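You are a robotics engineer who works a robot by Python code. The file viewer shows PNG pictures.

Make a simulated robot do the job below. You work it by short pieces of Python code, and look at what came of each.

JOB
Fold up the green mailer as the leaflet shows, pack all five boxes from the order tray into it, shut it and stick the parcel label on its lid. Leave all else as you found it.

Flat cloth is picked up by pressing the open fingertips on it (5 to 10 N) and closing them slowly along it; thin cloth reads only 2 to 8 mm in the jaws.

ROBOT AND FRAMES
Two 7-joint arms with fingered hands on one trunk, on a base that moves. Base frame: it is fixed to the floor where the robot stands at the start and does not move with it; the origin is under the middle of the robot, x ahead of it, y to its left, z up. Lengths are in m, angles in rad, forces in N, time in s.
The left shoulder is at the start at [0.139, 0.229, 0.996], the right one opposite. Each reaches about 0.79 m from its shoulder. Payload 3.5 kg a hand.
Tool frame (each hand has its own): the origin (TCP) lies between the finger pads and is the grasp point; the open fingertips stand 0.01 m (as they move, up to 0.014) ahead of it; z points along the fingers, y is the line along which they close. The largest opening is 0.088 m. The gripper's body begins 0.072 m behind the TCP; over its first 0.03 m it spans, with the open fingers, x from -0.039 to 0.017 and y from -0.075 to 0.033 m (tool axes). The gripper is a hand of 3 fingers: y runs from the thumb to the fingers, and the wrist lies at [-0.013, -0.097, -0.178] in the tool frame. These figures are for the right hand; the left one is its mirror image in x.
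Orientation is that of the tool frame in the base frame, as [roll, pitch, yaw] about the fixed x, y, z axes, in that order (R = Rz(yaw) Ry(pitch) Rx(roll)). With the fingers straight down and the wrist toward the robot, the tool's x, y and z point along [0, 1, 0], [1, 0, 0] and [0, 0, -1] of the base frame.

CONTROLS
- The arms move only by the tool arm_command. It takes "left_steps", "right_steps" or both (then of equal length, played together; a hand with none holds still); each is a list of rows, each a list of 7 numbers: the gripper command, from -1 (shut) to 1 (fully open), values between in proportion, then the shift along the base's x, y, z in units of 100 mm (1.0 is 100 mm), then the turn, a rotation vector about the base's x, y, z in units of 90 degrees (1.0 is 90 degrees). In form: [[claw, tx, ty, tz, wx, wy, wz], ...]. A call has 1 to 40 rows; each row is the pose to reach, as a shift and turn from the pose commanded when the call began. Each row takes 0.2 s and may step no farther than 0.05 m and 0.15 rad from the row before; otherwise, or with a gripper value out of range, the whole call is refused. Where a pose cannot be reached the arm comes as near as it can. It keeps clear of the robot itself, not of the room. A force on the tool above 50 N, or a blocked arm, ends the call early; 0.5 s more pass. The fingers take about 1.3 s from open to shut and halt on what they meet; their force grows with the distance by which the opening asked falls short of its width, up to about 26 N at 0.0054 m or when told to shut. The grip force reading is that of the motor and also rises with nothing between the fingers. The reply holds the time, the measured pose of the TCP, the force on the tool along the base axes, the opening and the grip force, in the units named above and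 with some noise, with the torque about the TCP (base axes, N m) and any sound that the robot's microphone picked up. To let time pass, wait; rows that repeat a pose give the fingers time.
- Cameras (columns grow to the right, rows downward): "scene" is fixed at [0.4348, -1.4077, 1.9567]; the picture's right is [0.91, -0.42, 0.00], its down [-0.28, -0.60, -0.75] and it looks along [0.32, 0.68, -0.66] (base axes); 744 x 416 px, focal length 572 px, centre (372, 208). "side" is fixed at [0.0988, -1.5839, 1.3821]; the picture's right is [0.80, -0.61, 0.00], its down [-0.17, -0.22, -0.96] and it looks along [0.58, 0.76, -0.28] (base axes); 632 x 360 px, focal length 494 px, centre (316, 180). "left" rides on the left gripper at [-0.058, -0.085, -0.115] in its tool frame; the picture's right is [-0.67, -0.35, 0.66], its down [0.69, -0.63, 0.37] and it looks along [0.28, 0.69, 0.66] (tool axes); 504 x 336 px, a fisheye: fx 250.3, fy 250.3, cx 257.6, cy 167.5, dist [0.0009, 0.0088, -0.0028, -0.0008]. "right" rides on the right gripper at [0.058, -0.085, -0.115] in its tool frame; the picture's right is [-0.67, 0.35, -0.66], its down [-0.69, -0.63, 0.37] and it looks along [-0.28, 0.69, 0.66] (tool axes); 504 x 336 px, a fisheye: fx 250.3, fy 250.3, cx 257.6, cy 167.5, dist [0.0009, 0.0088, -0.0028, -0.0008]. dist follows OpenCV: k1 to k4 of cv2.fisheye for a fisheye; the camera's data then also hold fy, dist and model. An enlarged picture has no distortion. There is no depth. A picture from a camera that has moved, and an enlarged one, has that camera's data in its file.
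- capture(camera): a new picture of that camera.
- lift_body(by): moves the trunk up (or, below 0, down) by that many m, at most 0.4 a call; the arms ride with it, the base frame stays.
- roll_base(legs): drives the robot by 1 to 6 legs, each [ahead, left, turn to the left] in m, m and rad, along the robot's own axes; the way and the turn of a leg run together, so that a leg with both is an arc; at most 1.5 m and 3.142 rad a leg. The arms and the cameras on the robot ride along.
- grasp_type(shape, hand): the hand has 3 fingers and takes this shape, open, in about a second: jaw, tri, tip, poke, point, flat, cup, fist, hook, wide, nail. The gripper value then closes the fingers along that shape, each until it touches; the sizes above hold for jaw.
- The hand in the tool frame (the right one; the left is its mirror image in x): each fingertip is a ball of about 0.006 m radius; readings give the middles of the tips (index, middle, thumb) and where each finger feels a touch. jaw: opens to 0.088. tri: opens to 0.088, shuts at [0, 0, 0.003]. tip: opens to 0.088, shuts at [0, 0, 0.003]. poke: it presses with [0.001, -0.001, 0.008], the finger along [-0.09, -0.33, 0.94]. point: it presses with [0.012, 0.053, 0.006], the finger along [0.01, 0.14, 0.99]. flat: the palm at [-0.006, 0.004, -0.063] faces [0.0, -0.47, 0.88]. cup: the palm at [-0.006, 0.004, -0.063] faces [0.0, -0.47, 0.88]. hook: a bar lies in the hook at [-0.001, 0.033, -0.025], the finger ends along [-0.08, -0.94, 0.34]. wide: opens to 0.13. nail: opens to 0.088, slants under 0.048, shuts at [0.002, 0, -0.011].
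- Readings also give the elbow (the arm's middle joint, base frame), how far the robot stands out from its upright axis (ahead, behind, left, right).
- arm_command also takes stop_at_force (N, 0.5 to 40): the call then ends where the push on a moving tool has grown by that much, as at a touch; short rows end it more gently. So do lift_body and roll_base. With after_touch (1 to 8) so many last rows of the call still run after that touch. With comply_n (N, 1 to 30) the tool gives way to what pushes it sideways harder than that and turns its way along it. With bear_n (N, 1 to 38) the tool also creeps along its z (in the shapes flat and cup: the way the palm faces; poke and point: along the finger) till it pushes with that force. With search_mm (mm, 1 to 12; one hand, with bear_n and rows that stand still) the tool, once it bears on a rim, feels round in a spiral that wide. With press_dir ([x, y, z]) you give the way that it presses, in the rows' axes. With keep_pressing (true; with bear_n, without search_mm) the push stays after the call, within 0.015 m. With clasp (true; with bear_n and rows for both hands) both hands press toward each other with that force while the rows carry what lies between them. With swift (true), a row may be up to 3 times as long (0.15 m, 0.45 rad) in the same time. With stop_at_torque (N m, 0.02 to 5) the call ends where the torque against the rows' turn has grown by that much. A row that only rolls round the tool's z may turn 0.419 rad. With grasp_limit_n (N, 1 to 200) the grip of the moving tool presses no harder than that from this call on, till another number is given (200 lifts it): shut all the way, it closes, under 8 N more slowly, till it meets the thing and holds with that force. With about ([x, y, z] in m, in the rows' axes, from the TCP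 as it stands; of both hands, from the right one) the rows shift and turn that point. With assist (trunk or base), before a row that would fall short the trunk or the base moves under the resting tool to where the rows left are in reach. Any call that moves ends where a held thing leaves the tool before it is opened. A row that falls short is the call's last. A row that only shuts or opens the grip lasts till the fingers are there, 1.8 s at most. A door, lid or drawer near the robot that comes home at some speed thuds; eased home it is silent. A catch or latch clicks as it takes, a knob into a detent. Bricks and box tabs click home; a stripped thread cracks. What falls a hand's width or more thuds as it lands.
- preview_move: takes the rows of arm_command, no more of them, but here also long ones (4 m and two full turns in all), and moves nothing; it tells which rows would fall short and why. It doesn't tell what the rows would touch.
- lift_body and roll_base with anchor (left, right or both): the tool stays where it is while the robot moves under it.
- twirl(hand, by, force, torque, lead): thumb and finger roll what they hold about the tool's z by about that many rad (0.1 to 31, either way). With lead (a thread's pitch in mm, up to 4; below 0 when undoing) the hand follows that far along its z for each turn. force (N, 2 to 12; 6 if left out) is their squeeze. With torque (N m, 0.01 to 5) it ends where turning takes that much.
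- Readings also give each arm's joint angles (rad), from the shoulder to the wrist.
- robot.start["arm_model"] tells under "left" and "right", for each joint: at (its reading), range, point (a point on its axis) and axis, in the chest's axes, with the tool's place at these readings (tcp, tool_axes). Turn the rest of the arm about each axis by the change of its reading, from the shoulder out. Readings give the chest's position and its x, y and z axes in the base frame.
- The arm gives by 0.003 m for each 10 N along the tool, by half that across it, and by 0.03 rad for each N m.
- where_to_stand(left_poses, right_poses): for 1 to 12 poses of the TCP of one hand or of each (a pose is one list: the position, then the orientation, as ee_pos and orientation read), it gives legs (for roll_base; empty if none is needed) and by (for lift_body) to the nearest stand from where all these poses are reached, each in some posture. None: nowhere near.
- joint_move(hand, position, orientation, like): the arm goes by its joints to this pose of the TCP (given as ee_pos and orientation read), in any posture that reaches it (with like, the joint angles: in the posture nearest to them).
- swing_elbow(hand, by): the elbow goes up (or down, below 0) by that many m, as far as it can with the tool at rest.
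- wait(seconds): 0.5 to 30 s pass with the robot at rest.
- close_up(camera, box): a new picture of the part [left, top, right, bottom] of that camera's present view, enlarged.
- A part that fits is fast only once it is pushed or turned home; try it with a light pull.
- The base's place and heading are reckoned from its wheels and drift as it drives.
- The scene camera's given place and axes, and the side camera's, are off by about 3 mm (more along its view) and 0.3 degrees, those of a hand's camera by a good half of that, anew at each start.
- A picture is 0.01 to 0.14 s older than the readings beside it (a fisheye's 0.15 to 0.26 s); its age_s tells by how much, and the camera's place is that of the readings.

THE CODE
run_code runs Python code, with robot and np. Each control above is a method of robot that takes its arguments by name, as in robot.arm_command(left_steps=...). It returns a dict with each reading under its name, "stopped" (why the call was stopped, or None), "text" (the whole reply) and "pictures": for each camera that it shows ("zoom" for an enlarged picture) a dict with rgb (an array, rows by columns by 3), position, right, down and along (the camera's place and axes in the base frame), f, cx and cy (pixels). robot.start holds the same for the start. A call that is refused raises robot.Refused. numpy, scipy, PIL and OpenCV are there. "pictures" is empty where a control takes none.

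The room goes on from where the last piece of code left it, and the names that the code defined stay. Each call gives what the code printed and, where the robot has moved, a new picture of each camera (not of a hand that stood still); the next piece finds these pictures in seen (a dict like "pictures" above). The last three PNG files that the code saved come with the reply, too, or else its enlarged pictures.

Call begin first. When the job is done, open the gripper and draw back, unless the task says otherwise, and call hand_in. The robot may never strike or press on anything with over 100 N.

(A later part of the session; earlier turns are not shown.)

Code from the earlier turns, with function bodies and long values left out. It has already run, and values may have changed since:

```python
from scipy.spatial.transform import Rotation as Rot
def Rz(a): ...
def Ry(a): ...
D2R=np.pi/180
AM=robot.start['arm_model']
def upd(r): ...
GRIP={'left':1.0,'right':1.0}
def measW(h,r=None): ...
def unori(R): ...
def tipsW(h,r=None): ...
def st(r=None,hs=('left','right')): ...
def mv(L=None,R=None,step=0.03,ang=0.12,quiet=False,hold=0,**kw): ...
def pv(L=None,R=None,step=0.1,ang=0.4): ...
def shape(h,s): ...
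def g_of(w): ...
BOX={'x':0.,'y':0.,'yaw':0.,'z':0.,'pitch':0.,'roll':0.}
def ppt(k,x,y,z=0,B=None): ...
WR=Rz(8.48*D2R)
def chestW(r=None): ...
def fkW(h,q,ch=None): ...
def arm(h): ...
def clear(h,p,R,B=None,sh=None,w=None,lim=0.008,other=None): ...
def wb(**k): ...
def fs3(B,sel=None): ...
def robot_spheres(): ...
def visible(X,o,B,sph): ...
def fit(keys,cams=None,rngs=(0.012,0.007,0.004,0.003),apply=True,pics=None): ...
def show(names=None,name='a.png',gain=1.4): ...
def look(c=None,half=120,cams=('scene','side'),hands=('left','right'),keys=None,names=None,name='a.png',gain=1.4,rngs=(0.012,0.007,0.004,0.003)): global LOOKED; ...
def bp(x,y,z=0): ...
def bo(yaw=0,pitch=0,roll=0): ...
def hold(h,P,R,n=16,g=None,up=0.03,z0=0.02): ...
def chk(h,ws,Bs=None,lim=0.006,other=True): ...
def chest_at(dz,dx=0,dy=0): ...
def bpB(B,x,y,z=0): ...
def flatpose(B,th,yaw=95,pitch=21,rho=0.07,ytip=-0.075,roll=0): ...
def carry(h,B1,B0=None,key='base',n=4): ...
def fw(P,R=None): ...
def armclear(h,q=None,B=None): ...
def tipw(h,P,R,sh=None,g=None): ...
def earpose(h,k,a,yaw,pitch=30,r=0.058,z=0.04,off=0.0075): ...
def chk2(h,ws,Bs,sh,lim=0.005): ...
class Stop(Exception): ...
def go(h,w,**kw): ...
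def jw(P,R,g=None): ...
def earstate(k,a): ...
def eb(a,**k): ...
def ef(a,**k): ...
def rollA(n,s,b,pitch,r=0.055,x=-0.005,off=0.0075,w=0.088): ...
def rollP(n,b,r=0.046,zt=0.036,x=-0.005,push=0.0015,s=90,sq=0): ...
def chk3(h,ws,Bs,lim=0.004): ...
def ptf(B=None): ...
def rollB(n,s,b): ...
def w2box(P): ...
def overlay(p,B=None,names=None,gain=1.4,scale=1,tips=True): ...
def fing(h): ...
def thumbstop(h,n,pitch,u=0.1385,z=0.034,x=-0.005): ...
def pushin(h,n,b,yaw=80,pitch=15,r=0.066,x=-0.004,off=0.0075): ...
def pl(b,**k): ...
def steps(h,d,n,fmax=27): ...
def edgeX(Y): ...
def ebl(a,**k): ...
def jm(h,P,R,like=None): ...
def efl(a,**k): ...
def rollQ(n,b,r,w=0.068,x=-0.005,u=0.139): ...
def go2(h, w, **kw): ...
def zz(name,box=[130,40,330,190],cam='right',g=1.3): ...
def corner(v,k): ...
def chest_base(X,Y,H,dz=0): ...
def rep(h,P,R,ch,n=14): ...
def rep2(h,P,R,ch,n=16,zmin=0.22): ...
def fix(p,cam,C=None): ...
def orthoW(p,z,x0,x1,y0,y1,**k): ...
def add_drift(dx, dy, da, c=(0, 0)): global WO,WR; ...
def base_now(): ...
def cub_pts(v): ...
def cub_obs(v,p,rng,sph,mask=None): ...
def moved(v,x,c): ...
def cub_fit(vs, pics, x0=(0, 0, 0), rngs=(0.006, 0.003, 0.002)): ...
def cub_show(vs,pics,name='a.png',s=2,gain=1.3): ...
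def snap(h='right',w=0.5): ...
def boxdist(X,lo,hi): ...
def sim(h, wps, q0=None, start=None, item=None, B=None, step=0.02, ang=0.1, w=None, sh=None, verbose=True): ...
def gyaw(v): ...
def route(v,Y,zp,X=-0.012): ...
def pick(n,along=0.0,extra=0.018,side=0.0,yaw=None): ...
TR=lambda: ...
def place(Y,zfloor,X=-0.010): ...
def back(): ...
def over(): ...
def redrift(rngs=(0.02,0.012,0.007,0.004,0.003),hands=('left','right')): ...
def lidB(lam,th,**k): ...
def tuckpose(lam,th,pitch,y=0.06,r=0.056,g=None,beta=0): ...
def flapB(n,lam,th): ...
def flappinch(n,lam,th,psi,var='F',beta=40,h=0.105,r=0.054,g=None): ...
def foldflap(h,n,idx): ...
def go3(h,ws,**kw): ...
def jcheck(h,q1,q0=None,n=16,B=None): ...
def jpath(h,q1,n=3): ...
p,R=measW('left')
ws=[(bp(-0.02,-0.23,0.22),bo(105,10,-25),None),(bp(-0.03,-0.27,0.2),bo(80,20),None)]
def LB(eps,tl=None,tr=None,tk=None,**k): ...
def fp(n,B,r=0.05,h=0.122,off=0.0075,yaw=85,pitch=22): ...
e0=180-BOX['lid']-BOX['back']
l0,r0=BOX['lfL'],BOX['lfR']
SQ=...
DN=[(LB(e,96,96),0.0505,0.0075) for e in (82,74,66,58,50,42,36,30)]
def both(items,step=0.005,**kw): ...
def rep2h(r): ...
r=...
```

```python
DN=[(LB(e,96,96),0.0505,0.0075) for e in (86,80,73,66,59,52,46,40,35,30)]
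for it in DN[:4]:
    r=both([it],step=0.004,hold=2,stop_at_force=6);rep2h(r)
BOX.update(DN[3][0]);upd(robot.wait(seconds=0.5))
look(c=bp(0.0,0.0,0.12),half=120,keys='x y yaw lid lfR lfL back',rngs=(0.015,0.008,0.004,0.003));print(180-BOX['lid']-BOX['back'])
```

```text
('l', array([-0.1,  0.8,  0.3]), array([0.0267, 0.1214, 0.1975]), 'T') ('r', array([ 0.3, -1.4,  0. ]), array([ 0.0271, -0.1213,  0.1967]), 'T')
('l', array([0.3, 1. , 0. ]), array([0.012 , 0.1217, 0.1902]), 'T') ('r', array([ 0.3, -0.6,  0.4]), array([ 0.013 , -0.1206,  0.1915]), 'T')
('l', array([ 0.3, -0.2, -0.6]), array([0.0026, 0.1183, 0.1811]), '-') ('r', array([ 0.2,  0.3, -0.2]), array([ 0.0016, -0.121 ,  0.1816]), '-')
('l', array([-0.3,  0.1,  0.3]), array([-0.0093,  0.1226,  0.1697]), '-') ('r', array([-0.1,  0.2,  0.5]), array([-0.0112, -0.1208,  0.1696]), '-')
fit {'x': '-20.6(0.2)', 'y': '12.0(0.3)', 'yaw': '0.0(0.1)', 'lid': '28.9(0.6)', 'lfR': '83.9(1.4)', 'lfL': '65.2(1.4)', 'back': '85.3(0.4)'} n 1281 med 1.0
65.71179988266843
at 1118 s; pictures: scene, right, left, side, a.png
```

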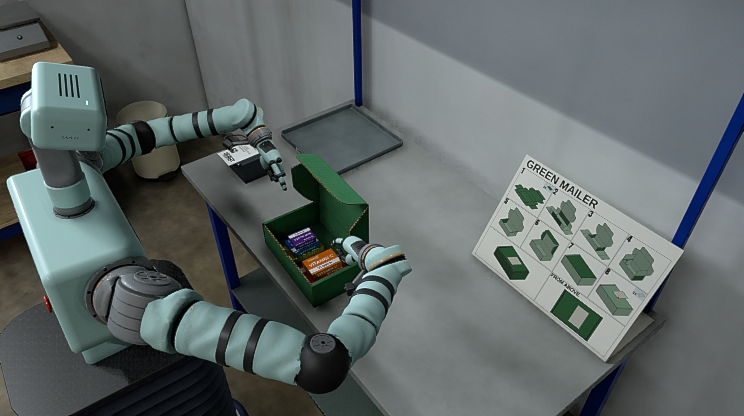

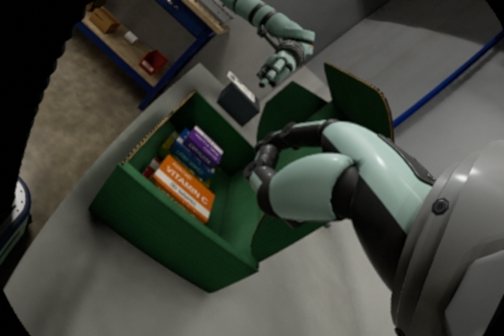

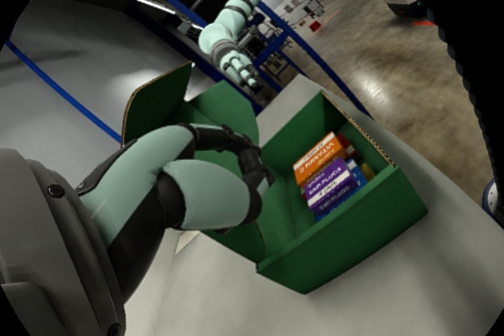

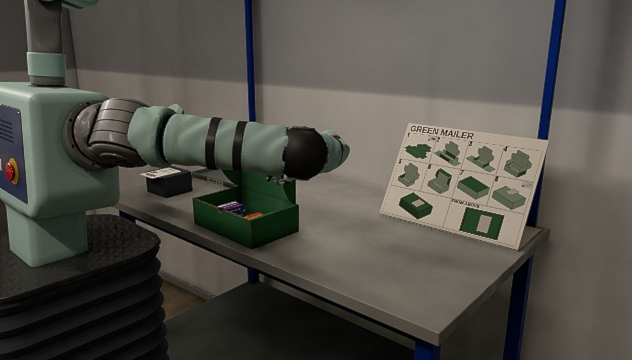

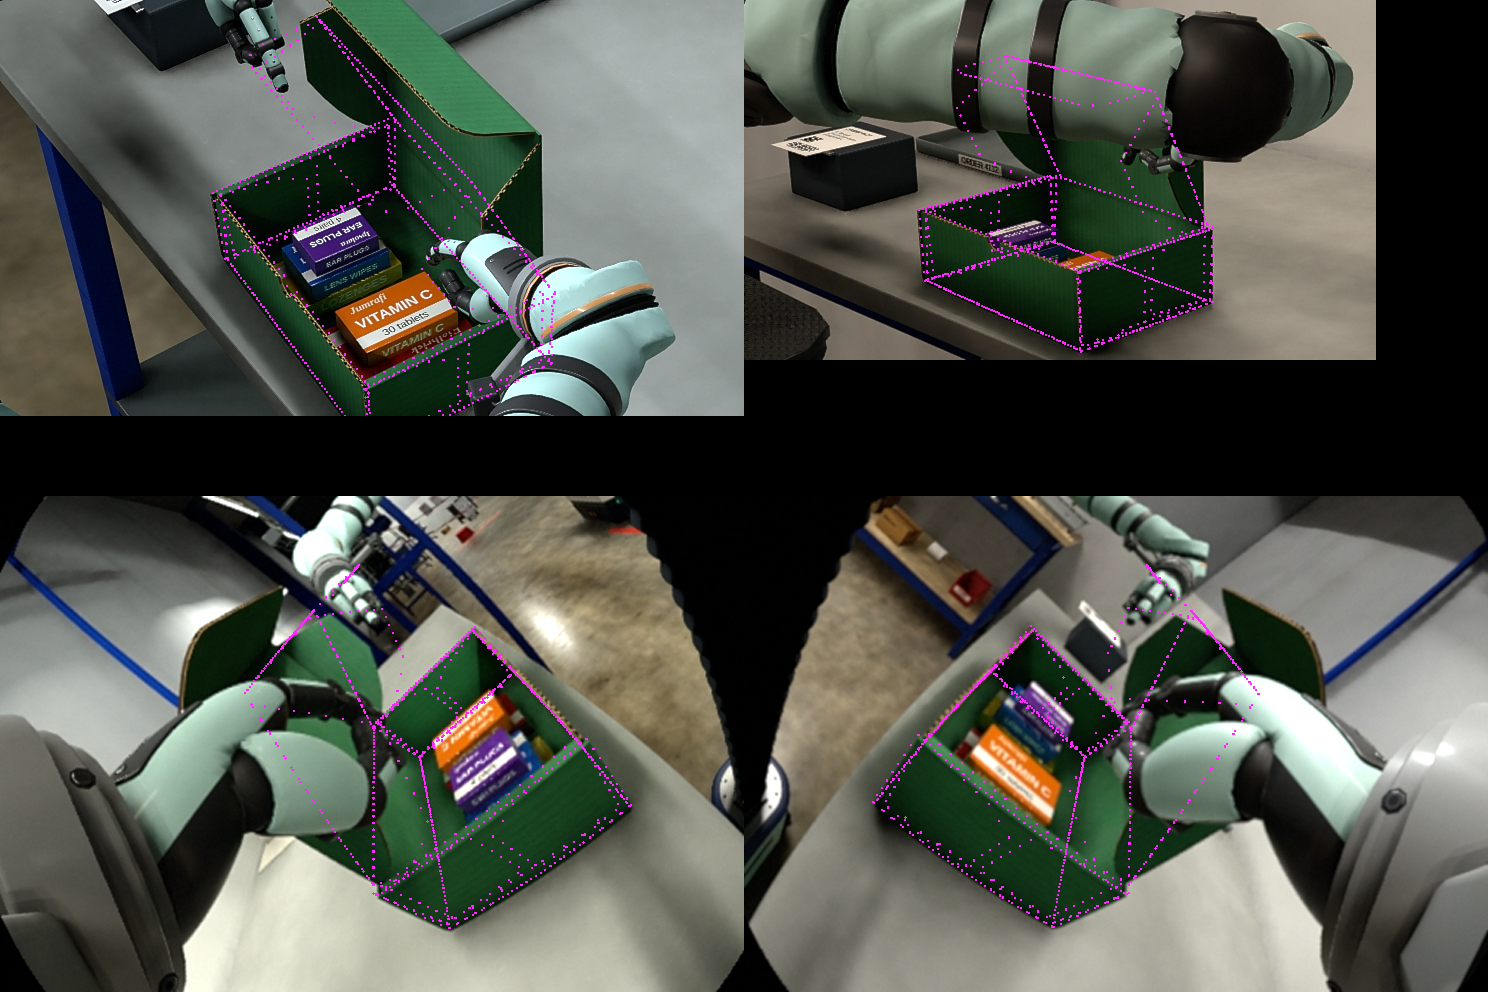

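```python
BOX.update(lid=1.0,back=88.5,lfL=63,lfR=65)
wl=(bp(-0.02,0.27,0.19),bo(-85,30),None);wr=(bp(-0.02,-0.27,0.19),bo(85,30),None)
mv(L=[wl],R=[wr],step=0.015,quiet=True)
shape('left','jaw');shape('right','jaw');upd(robot.wait(seconds=0.5))
look(c=bp(0.03,0.0,0.13),half=130,keys='x y yaw lid lfR lfL tuck back',rngs=(0.012,0.006,0.004,0.003))
WC=0.052
def cup(n,B,da=0.0,db=0.0,h=0.12,r=0.048,th=95,turn=0,roll=0):
    sg=1 if n=='L' else -1;B=dict(B);B['lf'+n]=th;Rl,tl=ptf(B)['lid'];ea=-sg*Rl[:,1];eb=Rl[:,2];D=WC+0.012
    A=ppt('lf'+n,0.1615+h,sg*(0.1187+r),-0.0075,B);O=ppt('lid',0.1615+h,sg*0.1187,-0.0075,B)
    bb=(A-O)@eb;aa=(A-O)@ea;F=O+ea*(aa+np.sqrt(D*D-bb*bb))
    y=(F-A)/D;z=ea*(-(y@eb))+eb*(y@ea);R=np.c_[np.cross(y,z),y,z]
    if turn:
        Q=Rot.from_rotvec(np.cross(ea,eb)*turn*D2R).as_matrix();R=Q@R;A=F+Q@(A-F)
    if roll: R=R@Ry(sg*roll*D2R)
    return ((A+F)/2-R@[0,0,0.003]+ea*da+eb*db,R,g_of(WC))
e0=180-BOX['lid']-BOX['back']
for n,h in(('L','left'),('R','right')):
    q=None;prev=None
    for e,da,db in [(e0,-0.08,-0.006),(e0,-0.04,-0.004),(e0,0,-0.004),(75,0,0),(60,0,0),(45,0,0),(30,0,0)]:
        B=LB(e,95,95) if da==0 else LB(e);w=cup(n,B,da,db);q=sim(h,[w],q0=q,start=prev,B=B,verbose=False);prev=w[:2]
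        pp,_,pts,_=fkW(h,q,chestW());lim=np.array(AM[h]['range'])
        print(n,round(e),np.round(w2box(w[0]),3),np.round(unori(w[1])),'mg %.2f err %.4f'%(np.minimum(q-lim[:,0],lim[:,1]-q).min(),np.linalg.norm(pp-w[0])),np.round(q,1),'el',np.round(pts[3],2),clear(h,w[0],w[1],B,sh='jaw',w=WC,lim=0.006))
```

```text
fit {'x': '-20.5(0.2)', 'y': '12.7(0.2)', 'yaw': '0.1(0.1)', 'lid': '2.0(0.5)', 'lfR': '72.4(0.9)', 'lfL': '71.7(1.1)', 'tuck': '67.9(0.5)', 'back': '88.7(0.3)'} n 1595 med 1.0
L 89 [0.071 0.189 0.199] [-29.   1. -90.] mg 0.03 err 0.0000 [ 0.9  0.6 -0.3  0.7  2.8 -1.8  0.5] el [-0.23  0.37  0.22] {}
L 89 [0.069 0.149 0.199] [-29.   1. -90.] mg 0.11 err 0.0000 [ 0.9  0.5 -0.3  0.8  2.7 -1.7  0.5] el [-0.24  0.36  0.21] {}
L 89 [0.069 0.109 0.199] [-29.   1. -90.] mg 0.19 err 0.0000 [ 0.9  0.5 -0.3  0.9  2.7 -1.5  0.5] el [-0.24  0.35  0.2 ] {'mid:lid': 4.0, 'index:lid': 4.0, 'thumb:lfL': 0.5}
L 75 [0.036 0.109 0.19 ] [-30.  13. -83.] mg 0.25 err 0.0000 [ 0.8  0.5 -0.3  1.1  2.6 -1.5  0.3] el [-0.27  0.36  0.17] {'mid:lid': -0.0, 'index:lid': -0.0, 'thumb:lfL': 0.8}
L 60 [0.009 0.109 0.174] [-33.  26. -74.] mg 0.28 err 0.0000 [ 0.6  0.5 -0.2  1.2  2.6 -1.5  0.1] el [-0.29  0.36  0.15] {'mid:lid': -0.0, 'index:lid': -0.0, 'thumb:lfL': 0.8}
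L 45 [-0.013  0.109  0.151] [-38.  38. -64.] mg 0.30 err 0.0000 [ 0.6  0.4 -0.1  1.3  2.6 -1.6 -0.2] el [-0.31  0.35  0.13] {'mid:lid': -0.0, 'index:lid': -0.0, 'thumb:lfL': 0.8}
L 30 [-0.028  0.109  0.123] [-48.  49. -50.] mg 0.30 err 0.0001 [ 0.5  0.4 -0.1  1.3  2.6 -1.7 -0.4] el [-0.32  0.34  0.11] {'mid:lid': -0.0, 'index:lid': -0.0, 'thumb:lfL': 0.8}
R 89 [ 0.071 -0.189  0.199] [29.  1. 90.] mg 0.67 err 0.0000 [ 1.1  0.9 -1.2  0.8 -0.4  1.5  2.3] el [-0.22 -0.39  0.28] {}
R 89 [ 0.069 -0.149  0.199] [29.  1. 90.] mg 0.61 err 0.0000 [ 1.1  0.9 -1.2  0.9 -0.3  1.4  2.4] el [-0.22 -0.39  0.28] {}
R 89 [ 0.069 -0.109  0.199] [29.  1. 90.] mg 0.57 err 0.0002 [ 1.1  0.8 -1.2  1.  -0.3  1.2  2.4] el [-0.21 -0.38  0.28] {'mid:lid': 4.0, 'index:lid': 4.0, 'thumb:lfR': 0.5}
R 75 [ 0.036 -0.109  0.19 ] [30. 13. 83.] mg 0.80 err 0.0000 [ 1.   0.9 -1.1  1.2 -0.3  1.2  2.2] el [-0.23 -0.4   0.26] {'mid:lid': -0.0, 'index:lid': -0.0, 'thumb:lfR': 0.8}
R 60 [ 0.009 -0.109  0.174] [33. 26. 74.] mg 1.06 err 0.0000 [ 0.9  0.9 -1.   1.3 -0.4  1.1  1.9] el [-0.25 -0.42  0.25] {'mid:lid': -0.0, 'index:lid': -0.0, 'thumb:lfR': 0.8}
R 45 [-0.013 -0.109  0.151] [38. 38. 64.] mg 1.17 err 0.0000 [ 0.8  0.9 -1.   1.3 -0.4  1.1  1.7] el [-0.27 -0.42  0.23] {'mid:lid': -0.0, 'index:lid': -0.0, 'thumb:lfR': 0.8}
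R 30 [-0.028 -0.109  0.123] [48. 49. 50.] mg 1.17 err 0.0000 [ 0.7  0.9 -0.9  1.3 -0.5  1.2  1.4] el [-0.28 -0.42  0.21] {'mid:lid': -0.0, 'index:lid': -0.0, 'thumb:lfR': 0.8}
at 1125 s; pictures: scene, right, left, side, a.png
```

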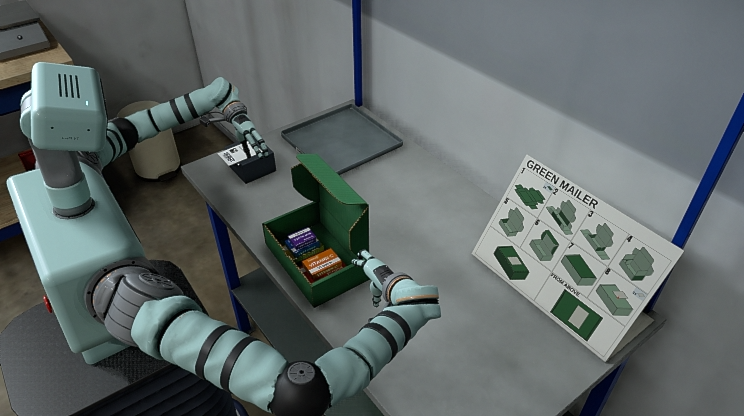

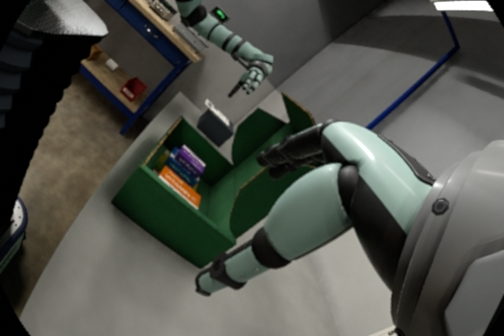

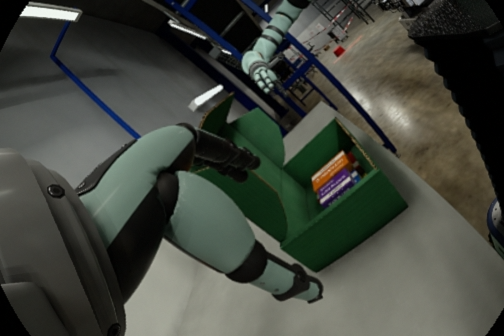

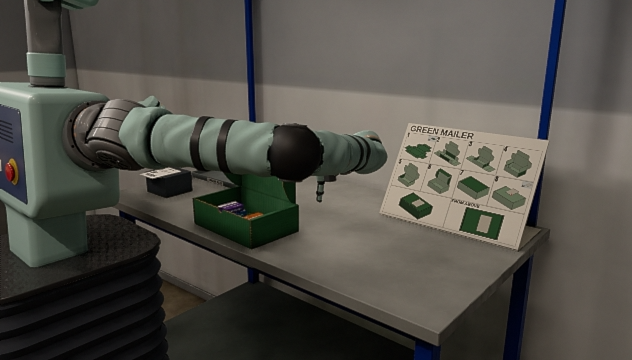

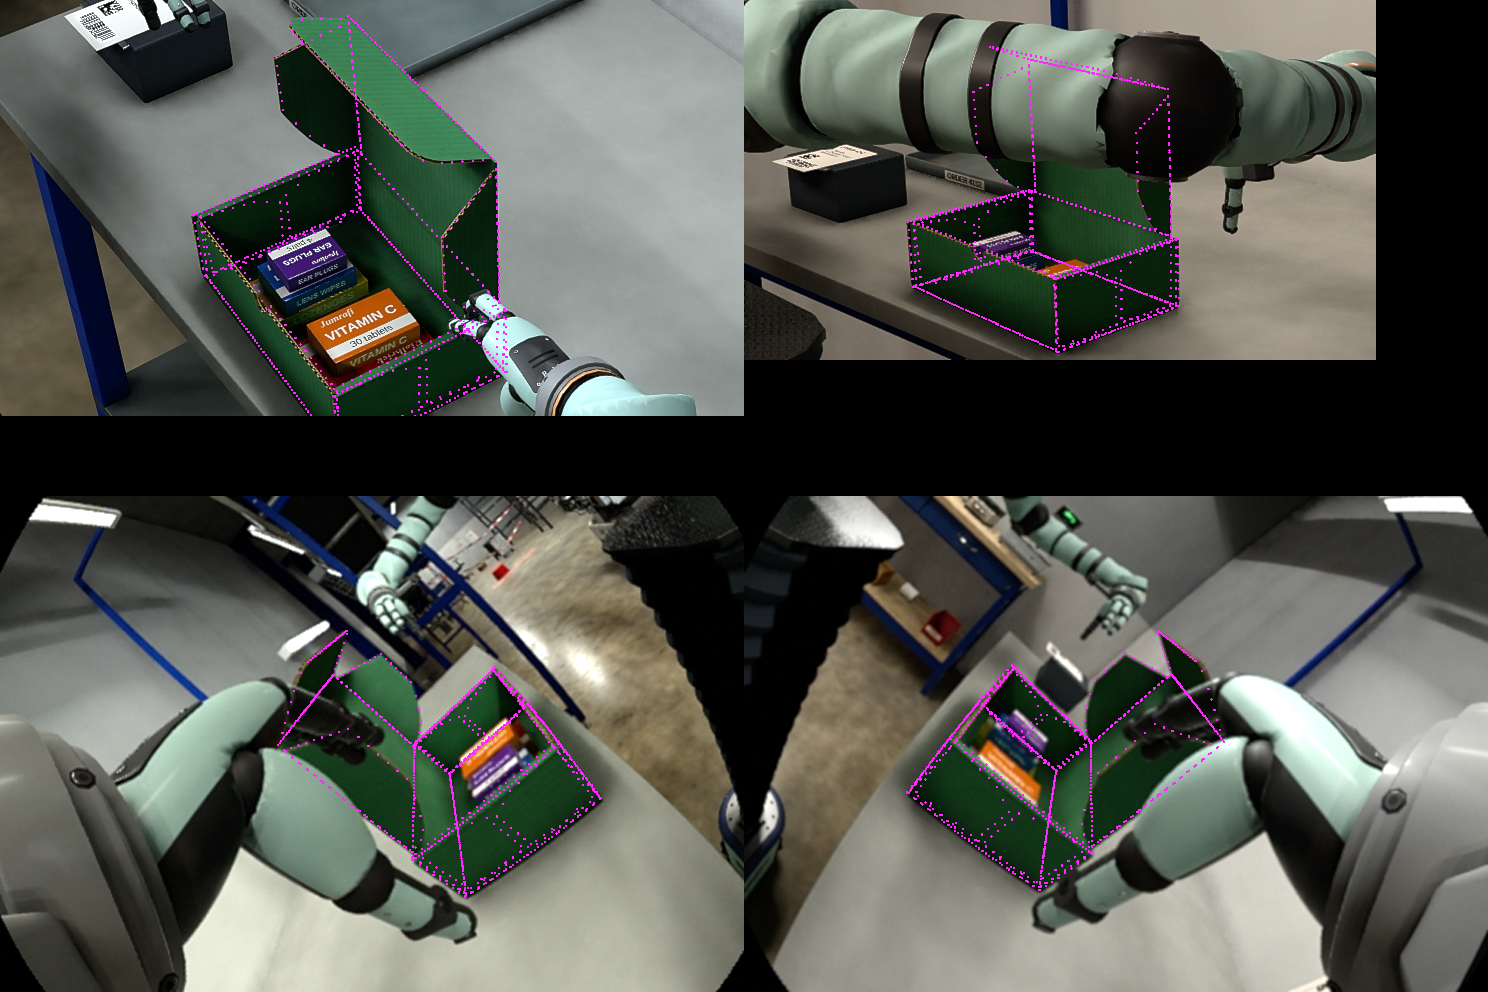

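```python
RL={'L':-20,'R':-10}
for n,h in(('L','left'),('R','right')):
    q=None;prev=None
    for e,da,db in [(e0,-0.08,-0.006),(e0,-0.04,-0.004),(e0,0,-0.004),(75,0,0),(60,0,0),(45,0,0),(30,0,0)]:
        B=LB(e,95,95) if da==0 else LB(e);w=cup(n,B,da,db,roll=RL[n]);q=sim(h,[w],q0=q,start=prev,B=B,verbose=(prev is None));prev=w[:2]
        pp,_,pts,_=fkW(h,q,chestW());lim=np.array(AM[h]['range'])
        print(n,round(e),np.round(w[1][:,2],2),'mg %.2f err %.4f'%(np.minimum(q-lim[:,0],lim[:,1]-q).min(),np.linalg.norm(pp-w[0])),np.round(q,1),'el',np.round(pts[3],2),clear(h,w[0],w[1],B,sh='jaw',w=WC,lim=0.008))
```

```text
0 mg 0.03 err 0.0002 e [-0.22  0.33  0.21] [ 1.   0.4  0.1  0.4  2.8 -2.   0.7] {'arm:disp': -10, 'hand:disp': -10}
L 89 [-0.46 -0.82  0.34] mg 0.04 err 0.0001 [ 1.   0.4  0.1  0.4  2.8 -2.   0.7] el [-0.22  0.33  0.21] {}
L 89 [-0.46 -0.82  0.34] mg 0.14 err 0.0000 [ 0.9  0.3  0.1  0.6  2.7 -1.9  0.7] el [-0.24  0.31  0.18] {'mid:lid': 6.3, 'mid:lfL': 6.3}
L 89 [-0.46 -0.82  0.34] mg 0.21 err 0.0000 [ 0.9  0.3  0.   0.7  2.6 -1.8  0.6] el [-0.24  0.3   0.17] {'mid:lid': 2.5, 'index:lid': 4.8, 'thumb:lfL': 0.4}
L 75 [-0.53 -0.82  0.21] mg 0.19 err 0.0000 [ 0.8  0.2  0.1  0.8  2.7 -1.9  0.5] el [-0.26  0.29  0.16] {'mid:lid': -1.5, 'index:lid': 0.8, 'thumb:lfL': 0.8}
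L 60 [-0.56 -0.82  0.07] mg 0.14 err 0.0000 [ 0.7  0.2  0.1  0.9  2.7 -2.   0.3] el [-0.26  0.29  0.15] {'mid:lid': -1.5, 'index:lid': 0.8, 'thumb:lfL': 0.8}
L 45 [-0.56 -0.82 -0.08] mg 0.10 err 0.0000 [ 0.7  0.2  0.1  0.8  2.8 -2.1  0.1] el [-0.27  0.29  0.14] {'mid:lid': -1.5, 'index:lid': 0.8, 'thumb:lfL': 0.8}
L 30 [-0.52 -0.82 -0.22] mg 0.06 err 0.0001 [ 0.7  0.2  0.2  0.8  2.8 -2.3 -0.1] el [-0.27  0.29  0.14] {'mid:lid': -1.5, 'index:lid': 0.8, 'thumb:lfL': 0.8}
0 mg 0.68 err 0.0000 e [-0.22 -0.38  0.26] [ 1.1  0.8 -1.2  0.7 -0.3  1.7  2.3] {}
R 89 [-0.48  0.86  0.17] mg 0.68 err 0.0000 [ 1.1  0.8 -1.2  0.7 -0.3  1.7  2.3] el [-0.22 -0.38  0.26] {}
R 89 [-0.48  0.86  0.17] mg 0.63 err 0.0000 [ 1.1  0.8 -1.2  0.8 -0.3  1.5  2.4] el [-0.22 -0.38  0.26] {'mid:lid': 7.8, 'mid:lfR': 7.8}
R 89 [-0.48  0.86  0.17] mg 0.60 err 0.0001 [ 1.1  0.7 -1.2  0.9 -0.2  1.4  2.4] el [-0.21 -0.36  0.26] {'mid:lid': 3.2, 'index:lid': 4.4, 'thumb:lfR': 0.5}
R 75 [-0.51  0.86  0.04] mg 0.85 err 0.0000 [ 1.   0.8 -1.1  1.1 -0.3  1.3  2.2] el [-0.23 -0.38  0.25] {'mid:lid': -0.8, 'index:lid': 0.4, 'thumb:lfR': 0.8}
R 60 [-0.5   0.86 -0.09] mg 1.09 err 0.0000 [ 0.9  0.8 -1.   1.1 -0.3  1.4  1.9] el [-0.24 -0.39  0.23] {'mid:lid': -0.8, 'index:lid': 0.4, 'thumb:lfR': 0.8}
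R 45 [-0.46  0.86 -0.21] mg 1.12 err 0.0000 [ 0.8  0.8 -1.   1.2 -0.4  1.4  1.6] el [-0.25 -0.4   0.22] {'mid:lid': -0.8, 'index:lid': 0.4, 'thumb:lfR': 0.8}
R 30 [-0.39  0.86 -0.33] mg 1.10 err 0.0001 [ 0.8  0.8 -1.   1.1 -0.5  1.5  1.3] el [-0.26 -0.39  0.21] {'mid:lid': -0.8, 'index:lid': 0.4, 'thumb:lfR': 0.8}
at 1125 s; pictures: none, as the robot has not moved
```

```python
RL={'L':20,'R':10}
for n,h in(('L','left'),('R','right')):
    q=None;prev=None
    for e,da,db in [(e0,-0.08,-0.006),(e0,-0.04,-0.004),(e0,0,-0.004),(75,0,0),(60,0,0),(45,0,0),(30,0,0)]:
        B=LB(e,95,95) if da==0 else LB(e);w=cup(n,B,da,db,roll=RL[n]);q=sim(h,[w],q0=q,start=prev,B=B,verbose=(prev is None));prev=w[:2]
        pp,_,pts,_=fkW(h,q,chestW());lim=np.array(AM[h]['range'])
        print(n,round(e),np.round(w[1][:,2],2),'mg %.2f err %.4f'%(np.minimum(q-lim[:,0],lim[:,1]-q).min(),np.linalg.norm(pp-w[0])),np.round(q,1),'el',np.round(pts[3],2),clear(h,w[0],w[1],B,sh='jaw',w=WC,lim=0.008))
CS=[(e0,-0.08,-0.006),(e0,-0.04,-0.004),(e0,0,-0.004),(75,0,0),(60,0,0),(45,0,0),(30,0,0)]
r=pv(L=[cup('L',LB(e),da,db,roll=20) for e,da,db in CS],R=[cup('R',LB(e),da,db,roll=10) for e,da,db in CS],step=0.05,ang=0.2)
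```

```text
0 mg 0.03 err 0.0002 e [-0.24  0.41  0.26] [ 1.   0.8 -0.7  0.9  2.8 -1.5  0.3] {}
L 89 [-0.45 -0.82 -0.35] mg 0.03 err 0.0001 [ 1.   0.8 -0.7  0.9  2.8 -1.5  0.3] el [-0.24  0.41  0.26] {}
L 89 [-0.45 -0.82 -0.35] mg 0.11 err 0.0000 [ 1.   0.8 -0.7  1.   2.8 -1.4  0.3] el [-0.24  0.41  0.26] {'index:lid': 7.7, 'index:lfL': 7.7}
L 89 [-0.45 -0.82 -0.35] mg 0.18 err 0.0000 [ 1.   0.7 -0.7  1.1  2.7 -1.3  0.3] el [-0.23  0.4   0.25] {'mid:lid': 5.5, 'index:lid': 3.2, 'thumb:lfL': 0.4}
L 75 [-0.35 -0.82 -0.45] mg 0.30 err 0.0000 [ 0.8  0.8 -0.6  1.4  2.6 -1.1  0.1] el [-0.27  0.42  0.23] {'mid:lid': 1.5, 'index:lid': -0.8, 'thumb:lfL': 0.8}
L 60 [-0.22 -0.82 -0.52] mg 0.39 err 0.0000 [ 0.7  0.8 -0.5  1.5  2.5 -1.  -0.2] el [-0.3   0.43  0.2 ] {'mid:lid': 1.5, 'index:lid': -0.8, 'thumb:lfL': 0.8}
L 45 [-0.08 -0.82 -0.56] mg 0.45 err 0.0000 [ 0.5  0.7 -0.4  1.6  2.4 -1.  -0.5] el [-0.33  0.43  0.16] {'mid:lid': 1.5, 'index:lid': -0.8, 'thumb:lfL': 0.8}
L 30 [ 0.07 -0.82 -0.57] mg 0.45 err 0.0000 [ 0.4  0.6 -0.3  1.6  2.4 -1.  -0.8] el [-0.37  0.41  0.13] {'mid:lid': 1.5, 'index:lid': -0.8, 'thumb:lfL': 0.8}
0 mg 0.65 err 0.0002 e [-0.22 -0.41  0.3 ] [ 1.1  0.9 -1.2  0.9 -0.5  1.4  2.4] {}
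R 89 [-0.48  0.86 -0.18] mg 0.65 err 0.0000 [ 1.1  0.9 -1.2  0.9 -0.5  1.4  2.4] el [-0.22 -0.41  0.3 ] {}
R 89 [-0.48  0.86 -0.18] mg 0.58 err 0.0000 [ 1.1  0.9 -1.2  1.  -0.4  1.3  2.4] el [-0.22 -0.4   0.3 ] {}
R 89 [-0.48  0.86 -0.18] mg 0.52 err 0.0002 [ 1.2  0.9 -1.2  1.1 -0.4  1.1  2.5] el [-0.21 -0.39  0.3 ] {'mid:lid': 4.8, 'index:lid': 3.6, 'thumb:lfR': 0.5}
R 75 [-0.42  0.86 -0.29] mg 0.73 err 0.0000 [ 1.   1.  -1.1  1.3 -0.4  1.   2.3] el [-0.24 -0.42  0.28] {'mid:lid': 0.8, 'index:lid': -0.4, 'thumb:lfR': 0.8}
R 60 [-0.33  0.86 -0.39] mg 0.99 err 0.0000 [ 0.9  1.  -1.   1.4 -0.4  0.9  2. ] el [-0.26 -0.43  0.26] {'mid:lid': 0.8, 'index:lid': -0.4, 'thumb:lfR': 0.8}
R 45 [-0.22  0.86 -0.46] mg 1.00 err 0.0000 [ 0.7  1.  -0.9  1.5 -0.4  0.9  1.7] el [-0.29 -0.44  0.23] {'mid:lid': 0.8, 'index:lid': -0.4, 'thumb:lfR': 0.8}
R 30 [-0.09  0.86 -0.5 ] mg 0.99 err 0.0000 [ 0.6  0.9 -0.8  1.5 -0.5  0.9  1.4] el [-0.31 -0.44  0.21] {'mid:lid': 0.8, 'index:lid': -0.4, 'thumb:lfR': 0.8}
18 rows: every row is in reach
left fingertips at the last pose, as now bent (base frame): [[0.698, -0.374, 1.012], [0.711, -0.37, 1.007], [0.654, -0.329, 0.935]]
right fingertips at the last pose, as now bent (base frame): [[0.718, -0.537, 1.011], [0.731, -0.537, 1.006], [0.685, -0.591, 0.935]]
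at 1128 s; pictures: scene, side
```

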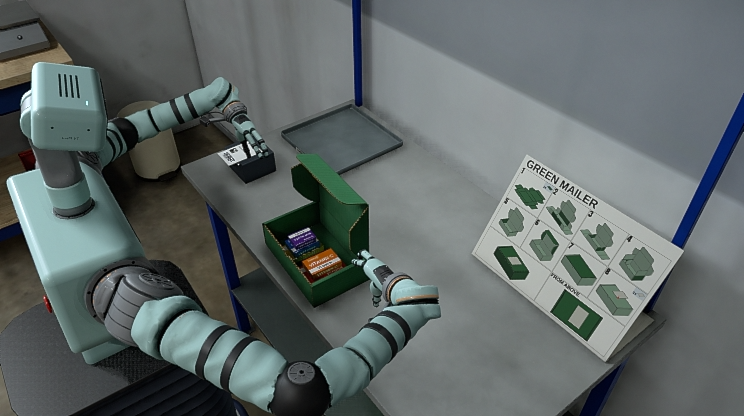

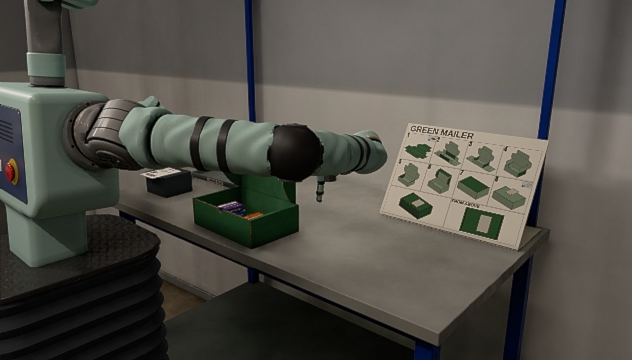

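```python
def cups(items,step=0.005,ang=0.05,**kw):
    for it in items:
        e,da,db=it[:3];B=LB(e);L=[cup('L',B,da,db,roll=RL['L'])];R=[cup('R',B,da,db,roll=RL['R'])]
        for k in range(3):
            r=mv(L=L,R=R,step=step,ang=ang,quiet=True,**kw)
            if not(r['stopped'] and 'held thing left' in r['stopped']): break
        if r['stopped'] or 'out of reach' in r['text']: st(r);raise Stop(r['stopped'] or 'reach')
        Rb=Rz(BOX['yaw']*D2R)
        print(it,*[(h[0],np.round(np.array(r.get(h+'_mean force',r[h+'_wrist_force']))@WR@Rb,1).tolist(),r[h+'_width'],''.join('-' if (t is None or t=='-') else 'T' for t in r.get(h+'_touch',[None]*3)) if not isinstance(r.get(h+'_touch'),str) else r.get(h+'_touch')) for h in('left','right')])
    return r
cups([(e0,-0.08,-0.006)],step=0.015,ang=0.1,hold=2)
cups([(e0,-0.035,-0.004)],step=0.008,stop_at_force=5)
cups([(e0,-0.012,-0.004),(e0,0,-0.004),(e0-1,0,0)],step=0.003,stop_at_force=5,hold=2)
BOX.update(LB(e0-1,95,95));upd(robot.wait(seconds=0.5))
look(c=bp(0.03,0.0,0.13),half=130,keys='x y yaw lid lfR lfL',rngs=(0.008,0.004,0.003));st()
```

```text
(89.30160574177171, -0.08, -0.006) ('l', [-0.1, -0.2, -0.0], 0.0517, '---') ('r', [0.0, -0.1, 0.1], 0.0546, '---')
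(89.30160574177171, -0.035, -0.004) ('l', [-0.4, -0.6, 0.1], 0.0517, '---') ('r', [0.5, -0.9, -0.5], 0.0546, '---')
(89.30160574177171, -0.012, -0.004) ('l', [0.1, 0.8, -0.1], 0.0523, '--T') ('r', [-0.2, -0.8, -0.3], 0.0533, '--T')
(89.30160574177171, 0, -0.004) ('l', [-0.8, 1.6, 0.1], 0.0524, '--T') ('r', [0.5, -2.4, 0.6], 0.0361, '-TT')
(88.30160574177171, 0, 0) ('l', [-0.2, 1.4, -0.7], 0.0511, '--T') ('r', [0.9, -1.9, 0.3], 0.0376, '--T')
fit {'x': '-25.2(0.2)', 'y': '14.8(0.3)', 'yaw': '-1.0(0.1)', 'lid': '4.1(0.1)', 'lfR': '98.4(0.9)', 'lfL': '96.7(1.0)'} n 1065 med 0.92
t=1141.3 stop=None
 l p=[0.0421 0.1211 0.1983] o=[-29.2   1.5 -69.7] F=[-0.1  1.4 -0.6] w=0.0512 g=0.0 tip0=[0.0678 0.1014 0.2037]
 r p=[ 0.044  -0.0955  0.1997] o=[29.   1.3 79.3] F=[ 0.  -1.6 -0.1] w=0.0376 g=0.2 tip0=[ 0.0628 -0.0797  0.2049]
  > left_mean force: [0.14, 1.18, -0.27]
  > left_touch: [-, -, [-0.0024, -0.0286, 0.0065]]
  > right_mean force: [0.4, -1.49, 0.36]
  > right_touch: [-, -, [0.0011, -0.0232, 0.0059]]
at 1141 s; pictures: scene, right, left, side, a.png
```

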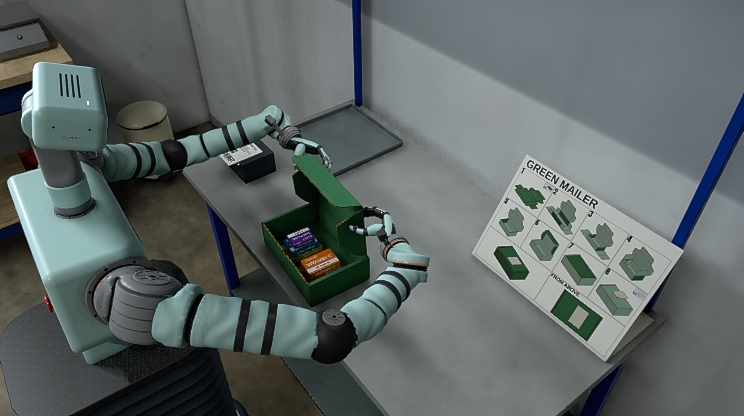

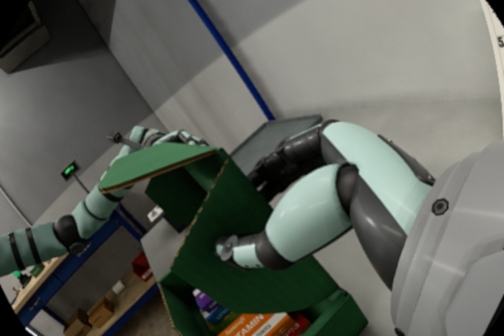

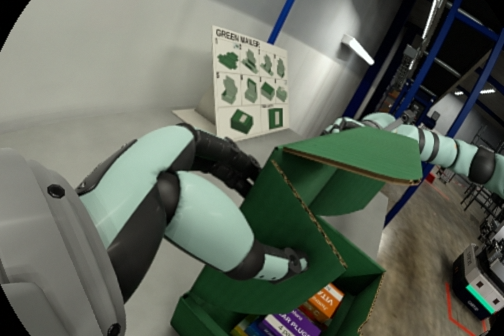

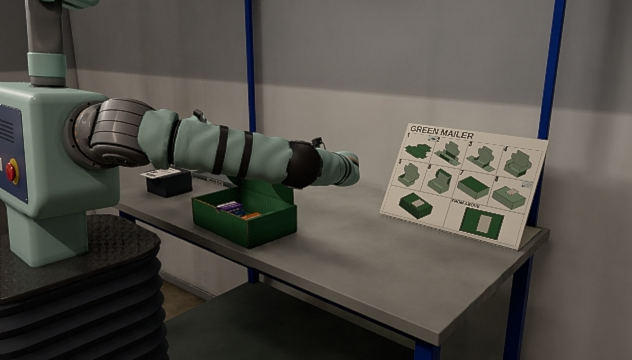

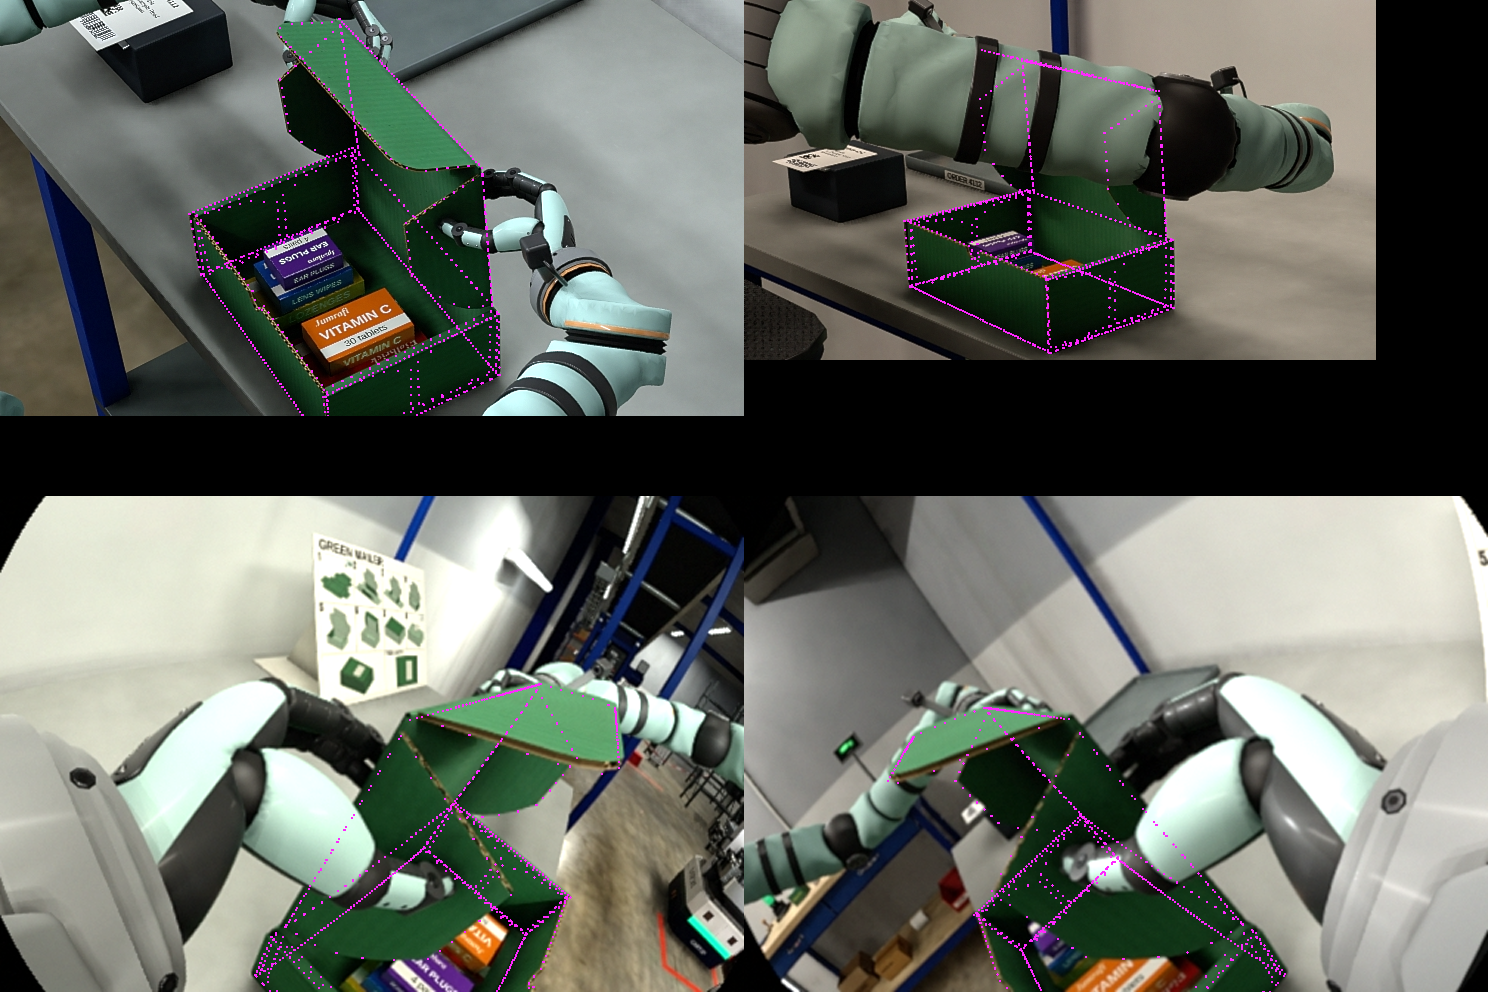

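```python
def inlid(h,B=None):
    Rl,tl=ptf(B or BOX)['lid'];return [np.round((t-tl)@Rl-[0.1615,0,0],4) for t in tipsW(h)]
for h in('left','right'): print(h,inlid(h))
print(180-BOX['lid']-BOX['back'],GRIP)
```

```text
left [array([ 0.124 ,  0.0883, -0.0121]), array([ 0.1097,  0.0921, -0.0134]), array([0.1197, 0.1201, 0.0436])]
right [array([ 0.1253, -0.0929, -0.0105]), array([ 0.1106, -0.0947, -0.0109]), array([ 0.1208, -0.1208,  0.0324])]
87.17049331780578 {'left': 0.18181818181818188, 'right': 0.18181818181818188}
at 1141 s; pictures: none, as the robot has not moved
```

```python
REL={}
def setrel(h,db=0.0,B=None):
    Rl,tl=ptf(B or BOX)['lid'];p,R=measW(h);REL[h]=((p-tl)@Rl+[0,0,db],Rl.T@R)
def onlid(h,B,da=0.0,db=0.0):
    Rl,tl=ptf(B)['lid'];sg=1 if h=='left' else -1;p,R=REL[h];return (Rl@(p+[0,-sg*da,db])+tl,Rl@R,None)
setrel('left',0.004);setrel('right',0.003)
def lower(es,hs=('left','right'),da=0.0,step=0.004,**kw):
    for e in es:
        B=LB(e);A={('L' if h=='left' else 'R'):[onlid(h,B,da)] for h in hs}
        for k in range(3):
            r=mv(**A,step=step,ang=0.04,quiet=True,**kw)
            if not(r['stopped'] and 'held thing left' in r['stopped']): break
            print('retry')
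        if r['stopped'] or 'out of reach' in r['text']: st(r);raise Stop(r['stopped'] or 'reach')
        Rb=Rz(BOX['yaw']*D2R)
        print(e,*[(h[0],np.round(np.array(r.get(h+'_mean force',r[h+'_wrist_force']))@WR@Rb,1).tolist(),r[h+'_width'],''.join('-' if (t is None or t=='-') else 'T' for t in r.get(h+'_touch',[None]*3))) for h in('left','right')])
lower([82,75,68,61],hold=2,stop_at_force=6)
BOX.update(LB(61,97,97));upd(robot.wait(seconds=0.5))
look(c=bp(0.0,0.0,0.11),half=120,keys='x y yaw lid lfR lfL back',rngs=(0.012,0.006,0.004,0.003));print(180-BOX['lid']-BOX['back'])
for h in('left','right'): print(h,inlid(h))
```

```text
82 ('l', [0.3, 1.0, -0.1], 0.0522, 'T-T') ('r', [-0.1, -1.3, 0.1], 0.054, '--T')
75 ('l', [0.9, 0.9, 1.2], 0.0439, 'TTT') ('r', [-0.2, -1.4, 0.8], 0.0511, '--T')
68 ('l', [0.9, 1.2, 1.3], 0.046, 'TTT') ('r', [-0.4, -0.6, 0.9], 0.0521, '--T')
61 ('l', [1.2, 2.1, 2.4], 0.0457, 'T-T') ('r', [-0.3, -0.5, 0.0], 0.0511, '--T')
fit {'x': '-31.1(0.2)', 'y': '15.1(0.3)', 'yaw': '0.6(0.1)', 'lid': '24.2(0.5)', 'lfR': '92.5(1.0)', 'lfL': '99.8(1.2)', 'back': '90.7(0.4)'} n 878 med 0.54
65.02581645104459
left [array([ 0.1178,  0.0879, -0.0088]), array([ 0.105 ,  0.0943, -0.0108]), array([0.1096, 0.1199, 0.041 ])]
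right [array([ 0.1223, -0.0919, -0.0126]), array([ 0.108 , -0.0946, -0.0139]), array([ 0.1159, -0.1242,  0.0434])]
at 1148 s; pictures: scene, right, left, side, a.png
```

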